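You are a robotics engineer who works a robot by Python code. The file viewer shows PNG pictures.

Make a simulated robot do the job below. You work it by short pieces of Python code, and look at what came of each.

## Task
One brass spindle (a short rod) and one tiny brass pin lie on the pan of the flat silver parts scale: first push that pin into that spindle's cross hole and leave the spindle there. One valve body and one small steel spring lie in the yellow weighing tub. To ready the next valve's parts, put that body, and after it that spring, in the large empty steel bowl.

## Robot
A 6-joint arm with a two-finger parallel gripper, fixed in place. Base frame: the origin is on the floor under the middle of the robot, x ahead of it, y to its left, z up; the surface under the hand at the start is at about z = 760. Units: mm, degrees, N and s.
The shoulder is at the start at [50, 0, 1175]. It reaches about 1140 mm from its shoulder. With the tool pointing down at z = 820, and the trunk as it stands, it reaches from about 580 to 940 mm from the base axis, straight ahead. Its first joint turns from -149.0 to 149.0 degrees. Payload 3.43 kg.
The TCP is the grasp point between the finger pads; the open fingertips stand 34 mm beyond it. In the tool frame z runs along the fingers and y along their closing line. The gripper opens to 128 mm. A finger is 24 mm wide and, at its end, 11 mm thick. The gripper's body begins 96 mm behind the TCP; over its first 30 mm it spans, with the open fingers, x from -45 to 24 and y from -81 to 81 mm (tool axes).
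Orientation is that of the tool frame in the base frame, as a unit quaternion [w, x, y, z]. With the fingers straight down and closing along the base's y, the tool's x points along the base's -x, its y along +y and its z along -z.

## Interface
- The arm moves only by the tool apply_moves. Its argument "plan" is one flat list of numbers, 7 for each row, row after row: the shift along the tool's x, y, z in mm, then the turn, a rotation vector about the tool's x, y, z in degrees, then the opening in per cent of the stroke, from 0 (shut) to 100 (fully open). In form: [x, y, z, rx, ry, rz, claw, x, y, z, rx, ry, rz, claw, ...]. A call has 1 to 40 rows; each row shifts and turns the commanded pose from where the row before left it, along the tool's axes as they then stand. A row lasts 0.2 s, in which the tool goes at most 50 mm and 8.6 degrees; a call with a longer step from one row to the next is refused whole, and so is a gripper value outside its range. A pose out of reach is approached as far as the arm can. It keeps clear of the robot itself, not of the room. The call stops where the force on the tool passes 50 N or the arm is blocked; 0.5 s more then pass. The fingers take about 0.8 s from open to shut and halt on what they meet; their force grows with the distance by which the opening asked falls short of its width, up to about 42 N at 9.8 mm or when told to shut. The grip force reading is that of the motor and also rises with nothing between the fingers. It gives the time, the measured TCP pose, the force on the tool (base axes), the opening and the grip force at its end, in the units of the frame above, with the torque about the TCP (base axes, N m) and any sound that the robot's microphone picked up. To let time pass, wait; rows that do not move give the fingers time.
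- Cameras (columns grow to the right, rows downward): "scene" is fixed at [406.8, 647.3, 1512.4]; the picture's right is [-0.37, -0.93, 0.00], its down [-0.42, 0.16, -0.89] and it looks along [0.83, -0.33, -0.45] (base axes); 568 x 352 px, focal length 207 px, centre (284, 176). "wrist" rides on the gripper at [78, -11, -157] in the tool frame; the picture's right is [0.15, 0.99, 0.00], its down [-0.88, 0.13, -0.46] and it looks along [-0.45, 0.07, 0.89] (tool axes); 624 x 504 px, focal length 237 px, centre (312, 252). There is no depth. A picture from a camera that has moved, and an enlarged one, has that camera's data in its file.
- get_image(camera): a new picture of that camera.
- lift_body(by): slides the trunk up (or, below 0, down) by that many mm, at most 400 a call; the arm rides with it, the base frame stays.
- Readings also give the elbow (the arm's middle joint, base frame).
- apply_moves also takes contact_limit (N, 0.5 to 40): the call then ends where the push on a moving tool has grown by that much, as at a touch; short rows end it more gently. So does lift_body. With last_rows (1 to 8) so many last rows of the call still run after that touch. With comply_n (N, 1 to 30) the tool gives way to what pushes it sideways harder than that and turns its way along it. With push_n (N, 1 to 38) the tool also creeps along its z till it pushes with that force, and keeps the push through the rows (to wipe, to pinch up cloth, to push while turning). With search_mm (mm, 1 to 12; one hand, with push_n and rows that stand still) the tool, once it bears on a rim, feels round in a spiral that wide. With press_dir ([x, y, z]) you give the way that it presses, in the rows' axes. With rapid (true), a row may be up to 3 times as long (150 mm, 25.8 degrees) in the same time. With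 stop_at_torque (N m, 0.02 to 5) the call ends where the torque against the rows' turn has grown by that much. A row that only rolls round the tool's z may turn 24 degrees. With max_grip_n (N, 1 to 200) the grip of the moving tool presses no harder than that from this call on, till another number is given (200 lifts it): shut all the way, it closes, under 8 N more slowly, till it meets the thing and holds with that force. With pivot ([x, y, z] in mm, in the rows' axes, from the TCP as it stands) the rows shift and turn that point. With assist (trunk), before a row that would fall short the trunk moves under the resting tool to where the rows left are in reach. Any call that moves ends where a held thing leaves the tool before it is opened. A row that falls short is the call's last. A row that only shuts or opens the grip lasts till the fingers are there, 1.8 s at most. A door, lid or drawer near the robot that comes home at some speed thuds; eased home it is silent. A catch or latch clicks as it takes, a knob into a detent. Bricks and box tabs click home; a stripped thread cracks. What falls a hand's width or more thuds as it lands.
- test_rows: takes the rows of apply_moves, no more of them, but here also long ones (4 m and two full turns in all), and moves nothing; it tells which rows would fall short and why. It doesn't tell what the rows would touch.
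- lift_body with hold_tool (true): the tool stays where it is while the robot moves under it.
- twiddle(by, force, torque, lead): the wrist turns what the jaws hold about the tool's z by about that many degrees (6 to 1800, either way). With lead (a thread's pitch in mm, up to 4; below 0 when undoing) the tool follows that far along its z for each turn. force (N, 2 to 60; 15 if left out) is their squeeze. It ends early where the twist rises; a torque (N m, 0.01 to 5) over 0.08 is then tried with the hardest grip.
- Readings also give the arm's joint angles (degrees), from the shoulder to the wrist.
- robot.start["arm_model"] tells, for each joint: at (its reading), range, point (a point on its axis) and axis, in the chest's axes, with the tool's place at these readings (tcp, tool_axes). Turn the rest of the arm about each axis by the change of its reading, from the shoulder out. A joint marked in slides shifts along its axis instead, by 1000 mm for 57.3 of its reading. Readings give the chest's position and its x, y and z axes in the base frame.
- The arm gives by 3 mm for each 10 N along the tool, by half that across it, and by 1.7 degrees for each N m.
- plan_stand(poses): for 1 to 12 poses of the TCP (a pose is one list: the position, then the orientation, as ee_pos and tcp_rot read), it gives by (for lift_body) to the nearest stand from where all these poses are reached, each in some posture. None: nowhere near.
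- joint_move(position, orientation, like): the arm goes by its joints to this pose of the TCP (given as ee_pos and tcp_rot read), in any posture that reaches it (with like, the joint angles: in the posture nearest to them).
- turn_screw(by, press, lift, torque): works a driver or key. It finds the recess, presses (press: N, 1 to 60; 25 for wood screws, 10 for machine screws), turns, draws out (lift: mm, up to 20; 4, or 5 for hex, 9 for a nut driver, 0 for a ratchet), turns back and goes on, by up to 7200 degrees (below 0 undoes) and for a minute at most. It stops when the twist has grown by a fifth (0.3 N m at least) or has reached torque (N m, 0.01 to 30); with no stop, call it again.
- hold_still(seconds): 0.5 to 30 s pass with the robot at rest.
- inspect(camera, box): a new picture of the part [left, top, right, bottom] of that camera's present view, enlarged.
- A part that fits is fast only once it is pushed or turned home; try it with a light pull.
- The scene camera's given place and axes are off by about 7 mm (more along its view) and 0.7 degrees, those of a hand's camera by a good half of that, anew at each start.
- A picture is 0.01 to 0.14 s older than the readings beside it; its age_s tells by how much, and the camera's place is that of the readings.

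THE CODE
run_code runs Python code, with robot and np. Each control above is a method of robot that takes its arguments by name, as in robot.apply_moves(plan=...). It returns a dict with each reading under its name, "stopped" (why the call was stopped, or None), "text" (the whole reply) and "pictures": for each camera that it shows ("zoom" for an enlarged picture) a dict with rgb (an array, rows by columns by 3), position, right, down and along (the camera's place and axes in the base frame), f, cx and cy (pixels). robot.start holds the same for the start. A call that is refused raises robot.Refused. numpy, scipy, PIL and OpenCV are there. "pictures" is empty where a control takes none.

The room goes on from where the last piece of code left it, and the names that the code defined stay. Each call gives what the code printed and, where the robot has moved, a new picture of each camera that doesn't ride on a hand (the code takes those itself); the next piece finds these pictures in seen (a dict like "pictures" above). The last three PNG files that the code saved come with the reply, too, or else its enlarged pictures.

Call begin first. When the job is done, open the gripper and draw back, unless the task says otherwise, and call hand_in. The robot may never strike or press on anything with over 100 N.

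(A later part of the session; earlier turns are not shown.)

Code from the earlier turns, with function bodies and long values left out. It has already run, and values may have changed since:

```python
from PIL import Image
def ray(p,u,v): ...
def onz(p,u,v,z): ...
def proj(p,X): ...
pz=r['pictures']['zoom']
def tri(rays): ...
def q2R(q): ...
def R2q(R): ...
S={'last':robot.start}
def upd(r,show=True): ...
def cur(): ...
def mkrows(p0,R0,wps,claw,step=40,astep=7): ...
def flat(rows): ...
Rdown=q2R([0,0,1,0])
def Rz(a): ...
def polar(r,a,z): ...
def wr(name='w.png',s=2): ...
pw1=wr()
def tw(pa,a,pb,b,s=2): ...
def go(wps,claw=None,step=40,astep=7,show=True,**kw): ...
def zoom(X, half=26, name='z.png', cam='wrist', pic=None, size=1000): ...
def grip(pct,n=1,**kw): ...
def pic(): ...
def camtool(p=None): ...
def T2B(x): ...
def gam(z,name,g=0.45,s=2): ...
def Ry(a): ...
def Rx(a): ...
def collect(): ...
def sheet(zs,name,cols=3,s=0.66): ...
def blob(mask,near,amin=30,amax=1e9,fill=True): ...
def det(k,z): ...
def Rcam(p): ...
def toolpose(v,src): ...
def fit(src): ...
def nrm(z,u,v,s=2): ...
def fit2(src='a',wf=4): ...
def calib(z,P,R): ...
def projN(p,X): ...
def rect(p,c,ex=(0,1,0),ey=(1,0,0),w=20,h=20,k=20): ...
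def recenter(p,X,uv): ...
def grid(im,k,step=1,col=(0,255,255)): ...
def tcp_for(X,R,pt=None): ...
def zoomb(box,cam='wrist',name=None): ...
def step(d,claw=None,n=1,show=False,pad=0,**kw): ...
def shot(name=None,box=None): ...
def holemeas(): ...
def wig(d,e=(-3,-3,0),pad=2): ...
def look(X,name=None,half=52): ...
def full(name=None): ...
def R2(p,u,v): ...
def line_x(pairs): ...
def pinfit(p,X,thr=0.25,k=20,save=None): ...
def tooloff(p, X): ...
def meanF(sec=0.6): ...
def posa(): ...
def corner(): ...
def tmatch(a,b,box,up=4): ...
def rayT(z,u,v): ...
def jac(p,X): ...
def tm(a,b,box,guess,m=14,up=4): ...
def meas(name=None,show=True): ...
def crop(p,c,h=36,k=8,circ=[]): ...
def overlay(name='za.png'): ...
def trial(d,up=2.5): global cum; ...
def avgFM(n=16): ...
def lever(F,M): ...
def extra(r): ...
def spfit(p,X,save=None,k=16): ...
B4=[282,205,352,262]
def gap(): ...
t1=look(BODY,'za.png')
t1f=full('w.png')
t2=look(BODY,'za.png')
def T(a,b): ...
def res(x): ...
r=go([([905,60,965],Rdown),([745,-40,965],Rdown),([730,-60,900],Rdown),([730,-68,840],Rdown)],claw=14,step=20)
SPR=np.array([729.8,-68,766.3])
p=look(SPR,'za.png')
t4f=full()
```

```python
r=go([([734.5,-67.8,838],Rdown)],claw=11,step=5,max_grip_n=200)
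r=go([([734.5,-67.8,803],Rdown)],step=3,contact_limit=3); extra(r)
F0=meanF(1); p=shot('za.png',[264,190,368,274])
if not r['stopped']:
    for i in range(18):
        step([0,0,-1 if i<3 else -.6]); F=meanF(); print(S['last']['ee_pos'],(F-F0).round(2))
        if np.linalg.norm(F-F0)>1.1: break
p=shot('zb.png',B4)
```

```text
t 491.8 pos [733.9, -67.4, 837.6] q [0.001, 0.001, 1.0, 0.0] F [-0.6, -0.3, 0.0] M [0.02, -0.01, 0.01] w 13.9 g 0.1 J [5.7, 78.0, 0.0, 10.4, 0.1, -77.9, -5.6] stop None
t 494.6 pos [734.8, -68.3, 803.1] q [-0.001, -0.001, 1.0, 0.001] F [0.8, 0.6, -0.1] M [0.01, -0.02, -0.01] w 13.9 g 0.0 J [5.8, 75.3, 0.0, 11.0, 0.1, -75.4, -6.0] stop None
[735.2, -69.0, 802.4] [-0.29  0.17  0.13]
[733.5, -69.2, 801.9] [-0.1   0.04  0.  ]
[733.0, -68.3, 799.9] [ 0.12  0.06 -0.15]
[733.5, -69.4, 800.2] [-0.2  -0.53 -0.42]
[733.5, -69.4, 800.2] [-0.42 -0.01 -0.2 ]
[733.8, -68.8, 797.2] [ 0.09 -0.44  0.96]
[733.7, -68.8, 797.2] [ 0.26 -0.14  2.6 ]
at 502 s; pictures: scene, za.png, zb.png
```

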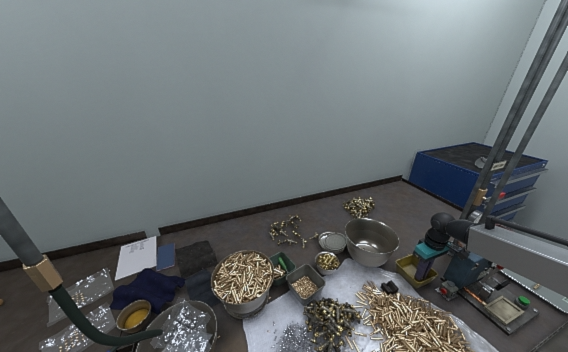

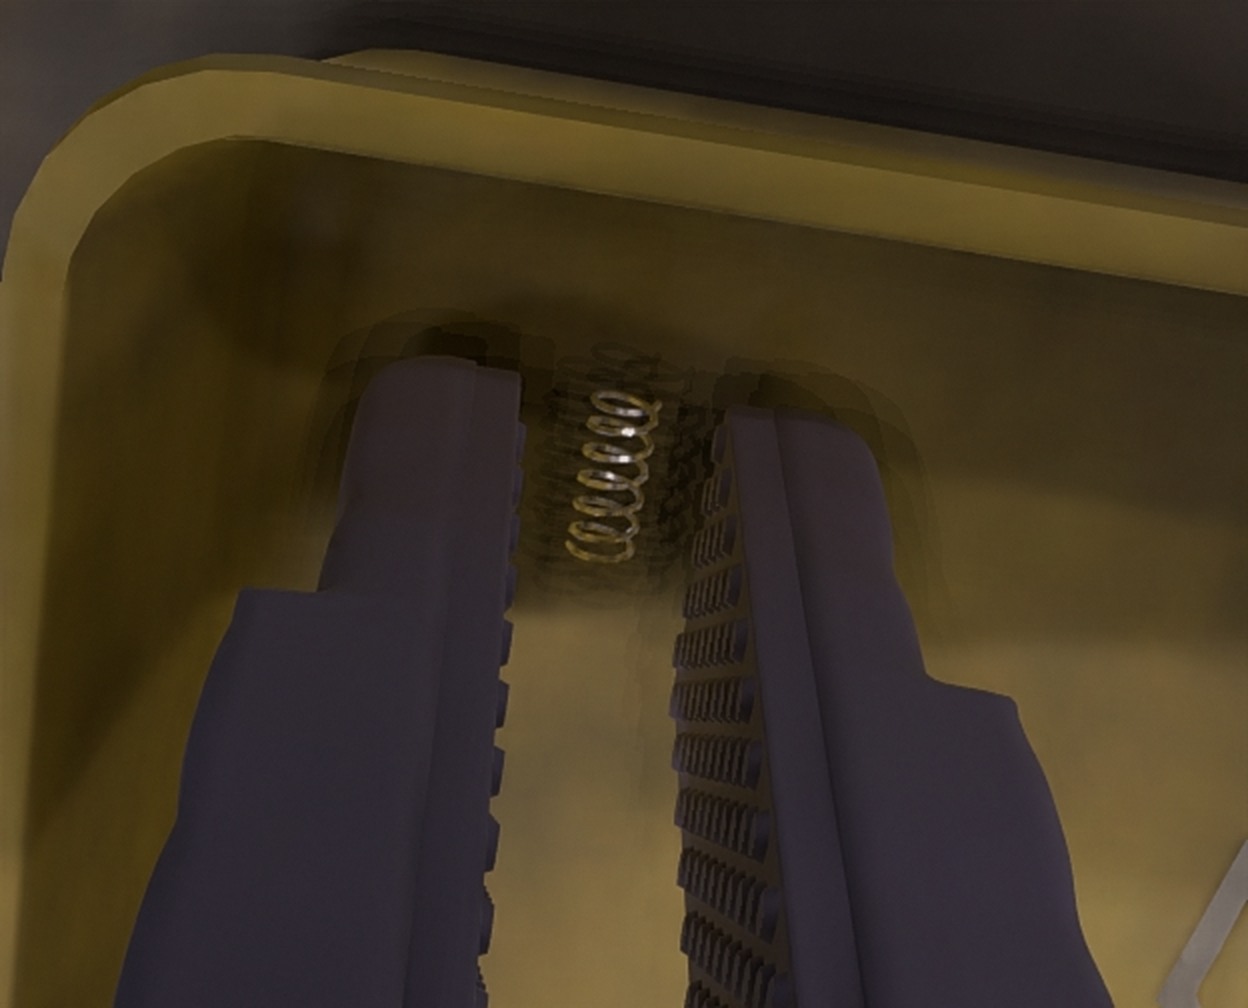

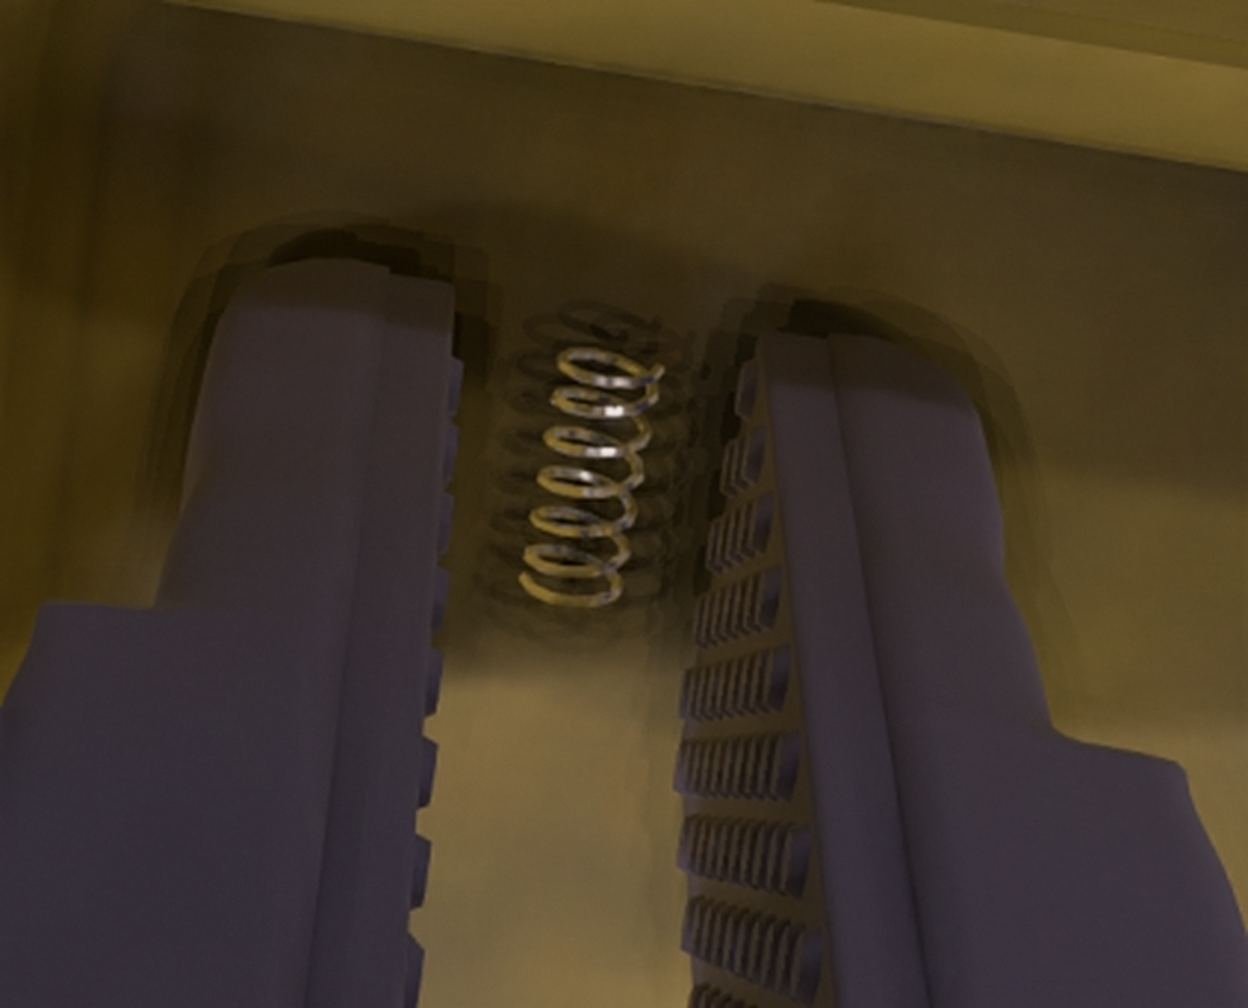

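```python
step([0,0,1.0]); print(meanF())
r=grip(2.0,3); print(meanF(1),S['last']['width'],S['last']['grasp_force'])
k0=shot(None,B4)
r=step([0,0,12],n=8); extra(r); print(meanF(1),S['last']['width'],S['last']['grasp_force'])
k1=shot(None,B4); sheet([k0,k1],'za.png',cols=2,s=1)
```

```text
[0.11 0.14 0.32]
t 504.8 pos [733.5, -68.8, 797.3] q [0.0, -0.001, 1.0, -0.001] F [-0.6, -0.2, 0.8] M [0.02, -0.01, 0.02] w 4.7 g 10.5 J [5.7, 74.9, 0.0, 11.0, -0.1, -75.1, -5.8] stop None
[-0.13  0.12  0.63] 4.8 10.3
[ 0.05 -0.01 -0.14] 4.8 10.5
at 509 s; pictures: scene, za.png
```

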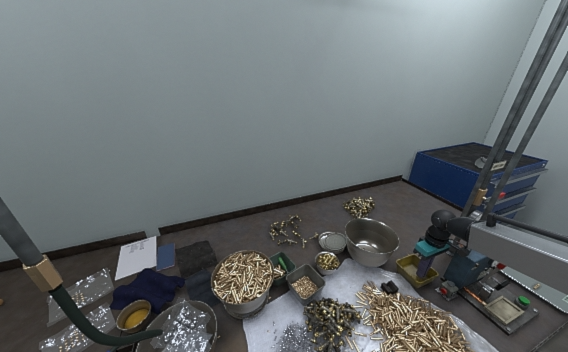

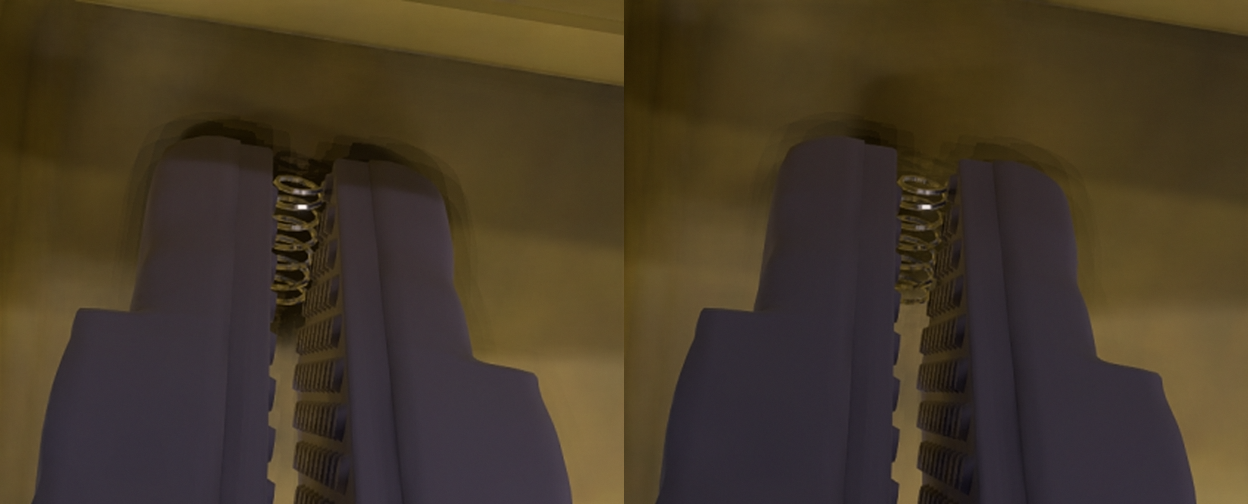

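```python
r=go([([738,-64,860],Rdown),([750,-45,960],Rdown),([905,30,960],Rdown)],step=14); extra(r)
r=go([([905,30,804],Rdown)],step=6,contact_limit=3); extra(r)
F0=meanF(1); wr('w.png'); print(S['last']['width'])
if not r['stopped']:
    for i in range(20):
        step([0,0,-1 if i<4 else -.6]); F=meanF(); print(S['last']['ee_pos'],(F-F0).round(2))
        if np.linalg.norm(F-F0)>0.9: break
p=shot('za.png',[250,180,382,287])
```

```text
t 514.2 pos [905.1, 30.1, 960.9] q [0.0, -0.001, 1.0, -0.001] F [0.1, -0.1, 0.3] M [-0.01, 0.0, -0.03] w 4.8 g 10.9 J [-2.0, 88.4, 0.0, 19.3, -0.1, -88.6, 1.9] stop None
t 520.8 pos [904.5, 30.7, 803.2] q [-0.001, -0.001, 1.0, -0.001] F [0.1, -0.4, 0.5] M [0.02, 0.02, -0.01] w 4.8 g 10.9 J [-2.0, 78.1, 0.0, 20.3, -0.1, -78.3, 1.9] stop None
4.8
[905.7, 28.7, 801.8] [-0.54 -0.51  0.39]
[904.1, 29.6, 802.2] [-0.14  0.12 -0.13]
[904.0, 30.3, 799.8] [-0.79  0.   -0.23]
[904.0, 30.3, 799.8] [-0.34 -0.25  0.45]
[905.9, 31.2, 798.4] [-0.36 -0.23  0.04]
[905.9, 31.2, 797.9] [-0.27 -0.05  1.51]
at 528 s; pictures: scene, w.png, za.png
```

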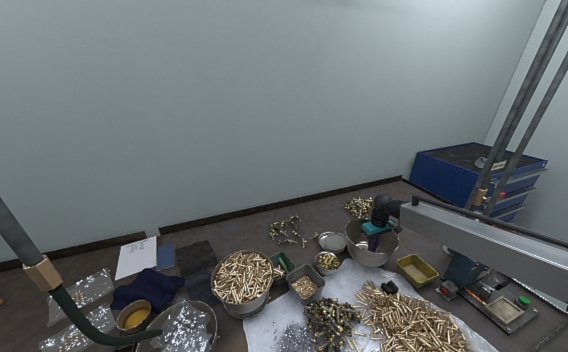

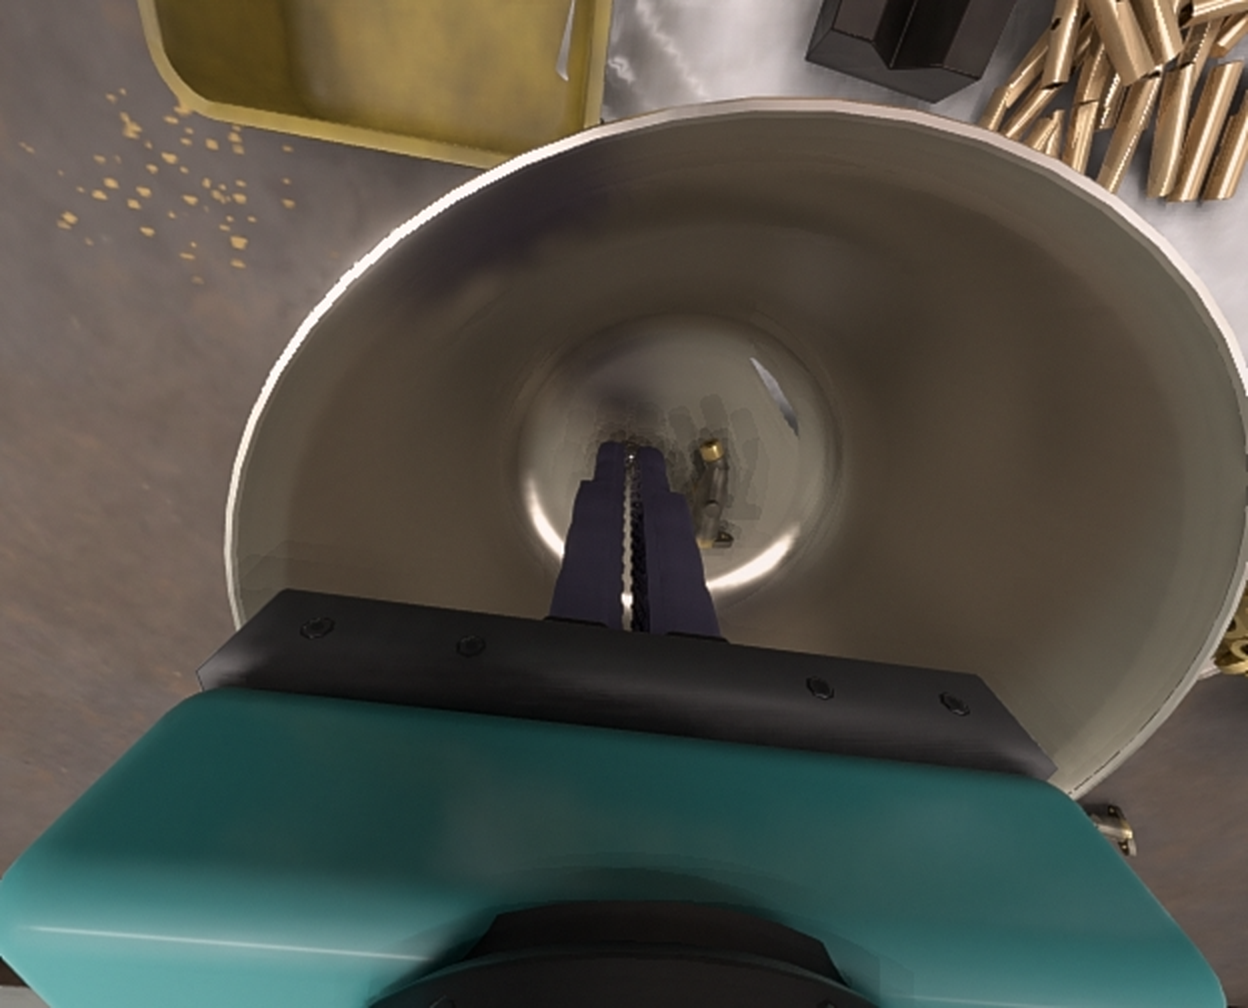

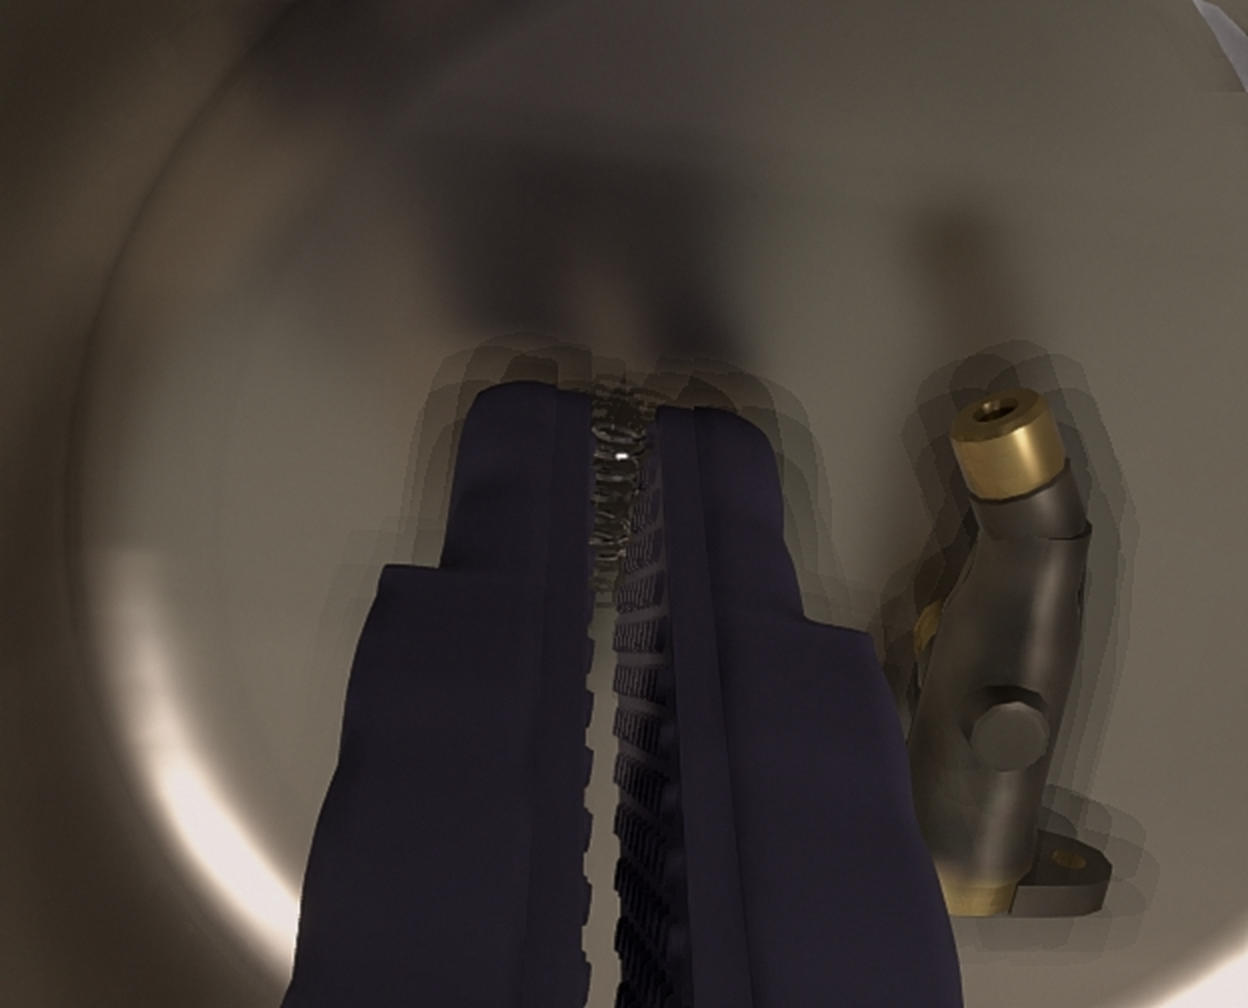

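```python
r=grip(9,3); extra(r); meanF(1)
r=step([0,0,12],n=6); r=go([([905,32,900],Rdown),([905,45,970],Rdown)],step=20)
r=grip(100,3); meanF(3)
e1=look([905,48,770],'za.png',half=40)
r=go([([830,10,1070],Rdown)],step=25); meanF(5)
wr('w.png')
a=zoomb([521,270,568,299],cam='scene'); b=zoomb([300,180,568,352],cam='scene')
Image.fromarray(np.vstack([np.hstack([a['rgb'],a['rgb']*0]),np.hstack([pz['rgb'],b['rgb']])])).save('zc.png')
```

```text
t 528.9 pos [905.8, 31.1, 798.0] q [-0.001, -0.001, 1.0, -0.001] F [0.4, -1.5, 0.2] M [0.03, 0.04, 0.03] w 12.0 g 0.0 J [-2.0, 77.8, 0.0, 20.4, -0.1, -78.0, 1.9] stop None
t 533.7 pos [904.8, 44.9, 970.8] q [0.0, -0.001, 1.0, -0.001] F [0.4, -0.5, 0.2] M [0.0, 0.01, -0.01] w 12.1 g 0.0 J [-3.0, 89.2, 0.0, 19.3, -0.1, -89.3, 2.8] stop None
t 535.8 pos [904.6, 45.1, 970.3] q [0.0, -0.001, 1.0, -0.001] F [0.3, -0.5, -0.3] M [0.02, -0.02, -0.04] w 127.7 g 0.0 J [-3.0, 89.2, 0.0, 19.3, -0.1, -89.3, 2.9] stop None
t 541.1 pos [832.4, 8.6, 1069.3] q [-0.003, 0.002, 1.0, 0.002] F [0.2, 0.2, -0.6] M [0.0, 0.0, 0.04] w 127.7 g 0.1 J [-0.5, 96.3, 0.0, 15.3, 0.2, -96.6, 0.9] stop None
at 546 s; pictures: scene, za.png, w.png, zc.png
```

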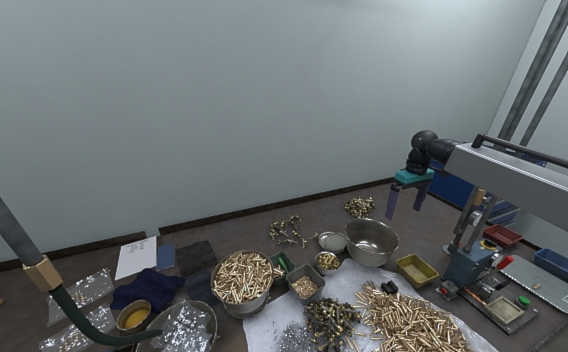

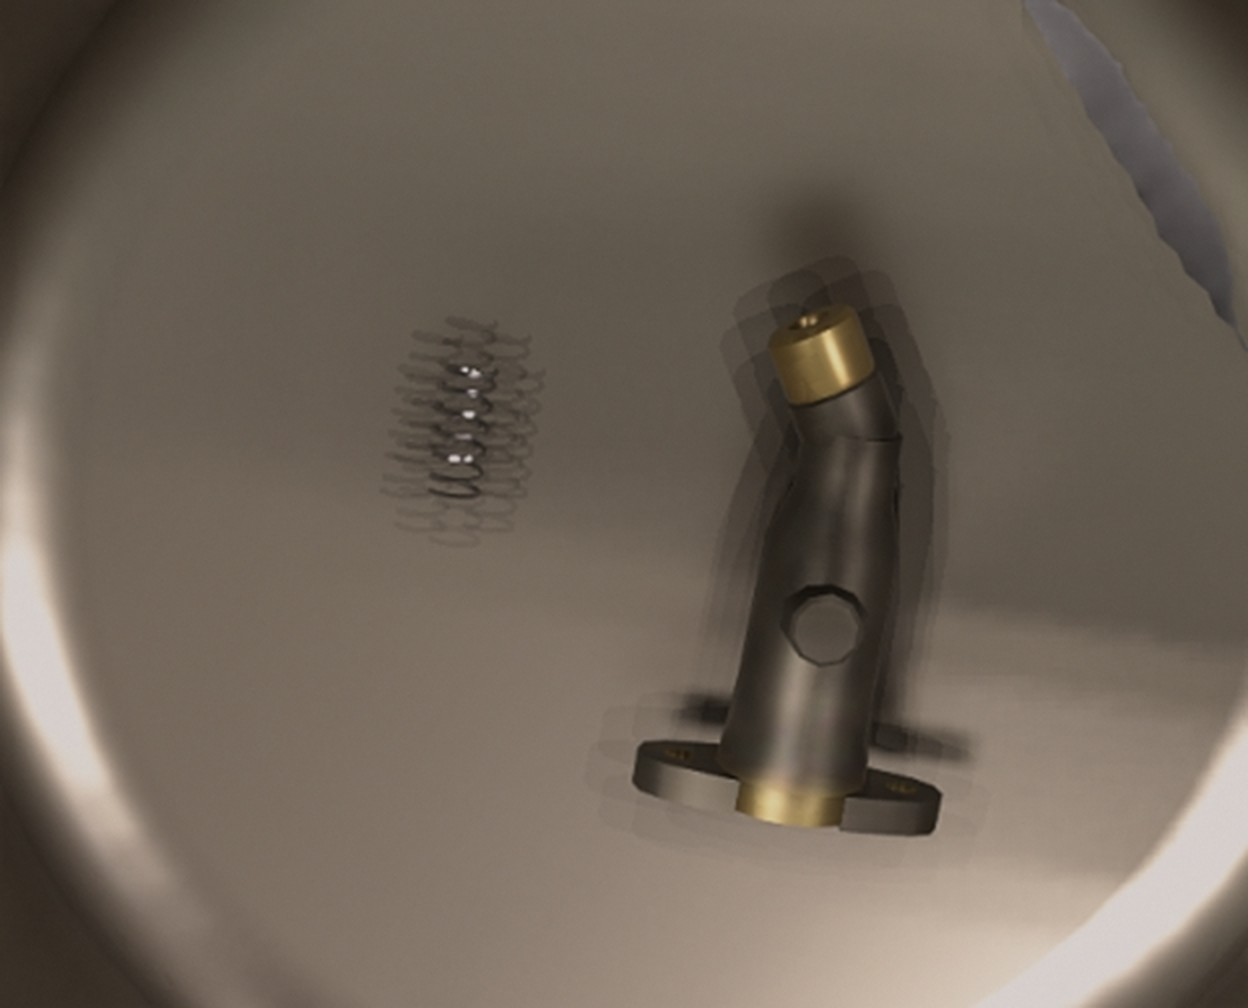

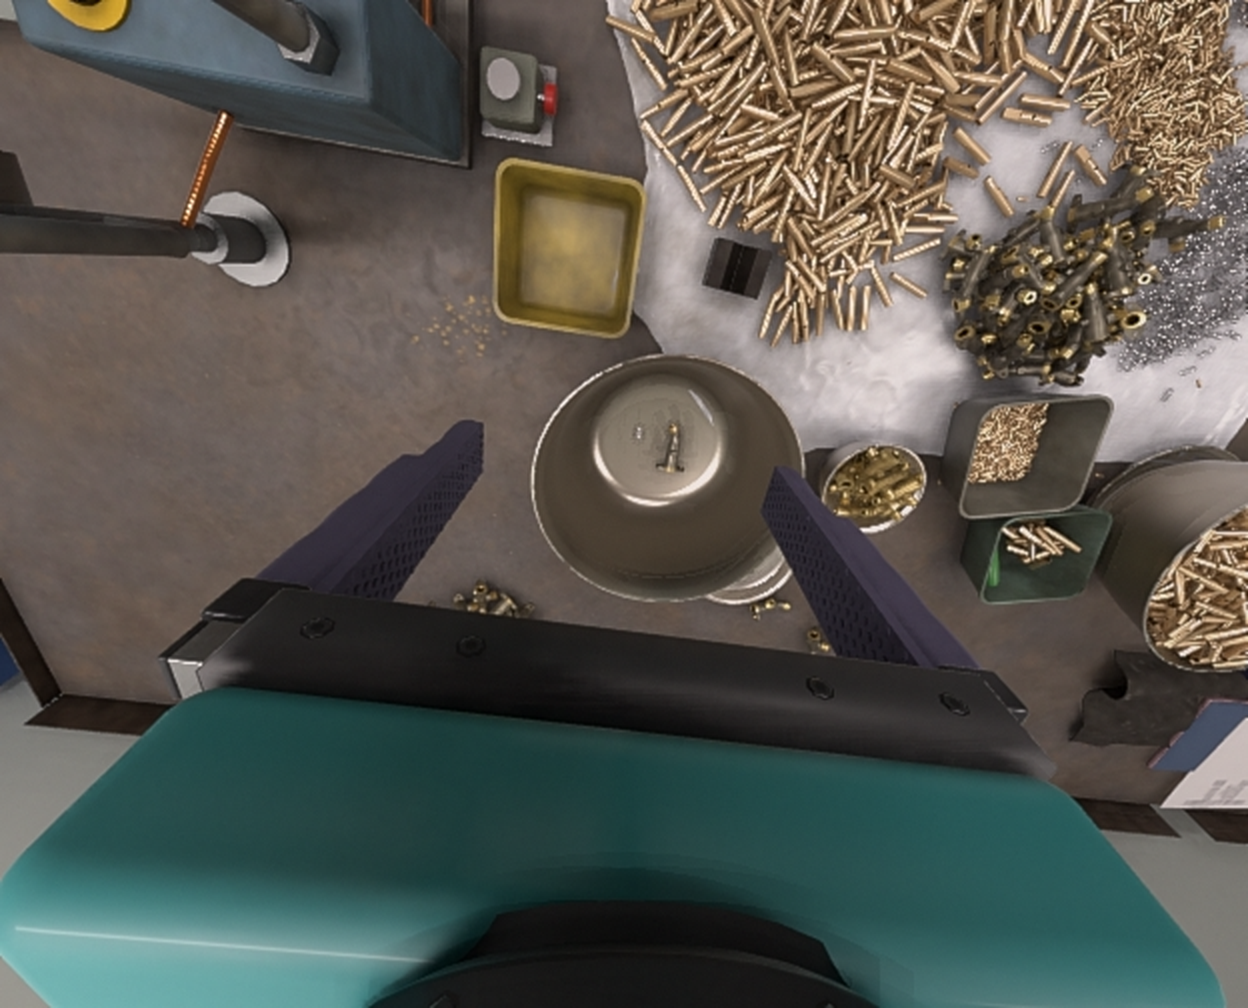

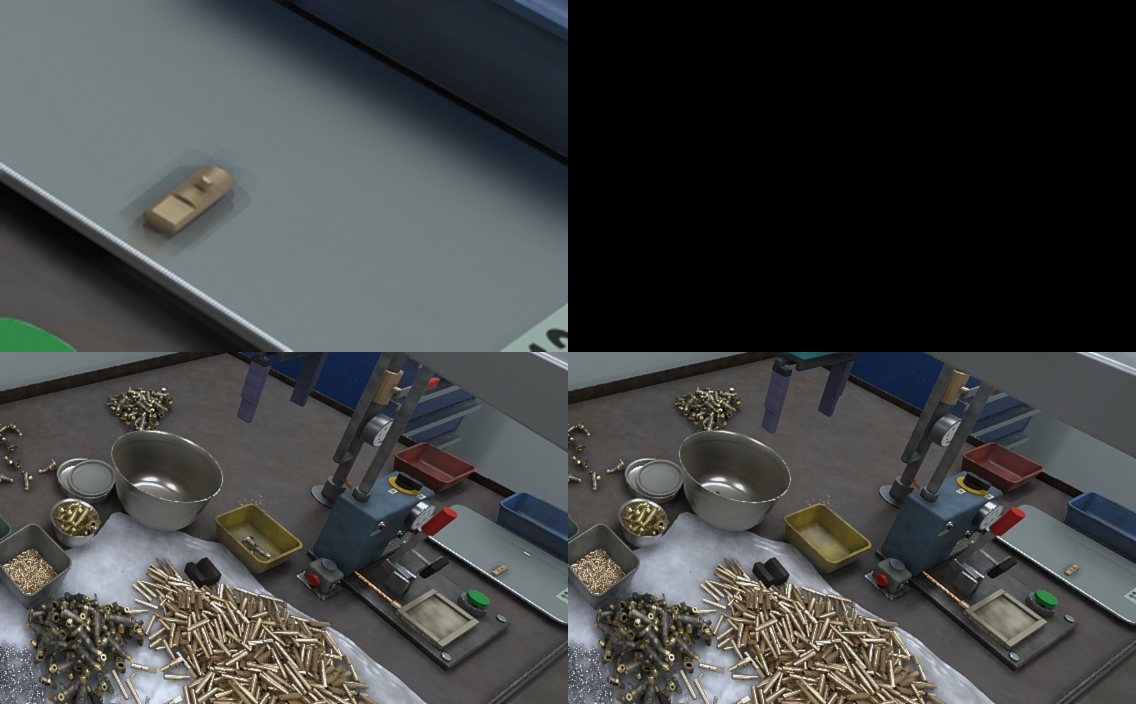

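Request:
hand_in()

```text
Handed in.
```

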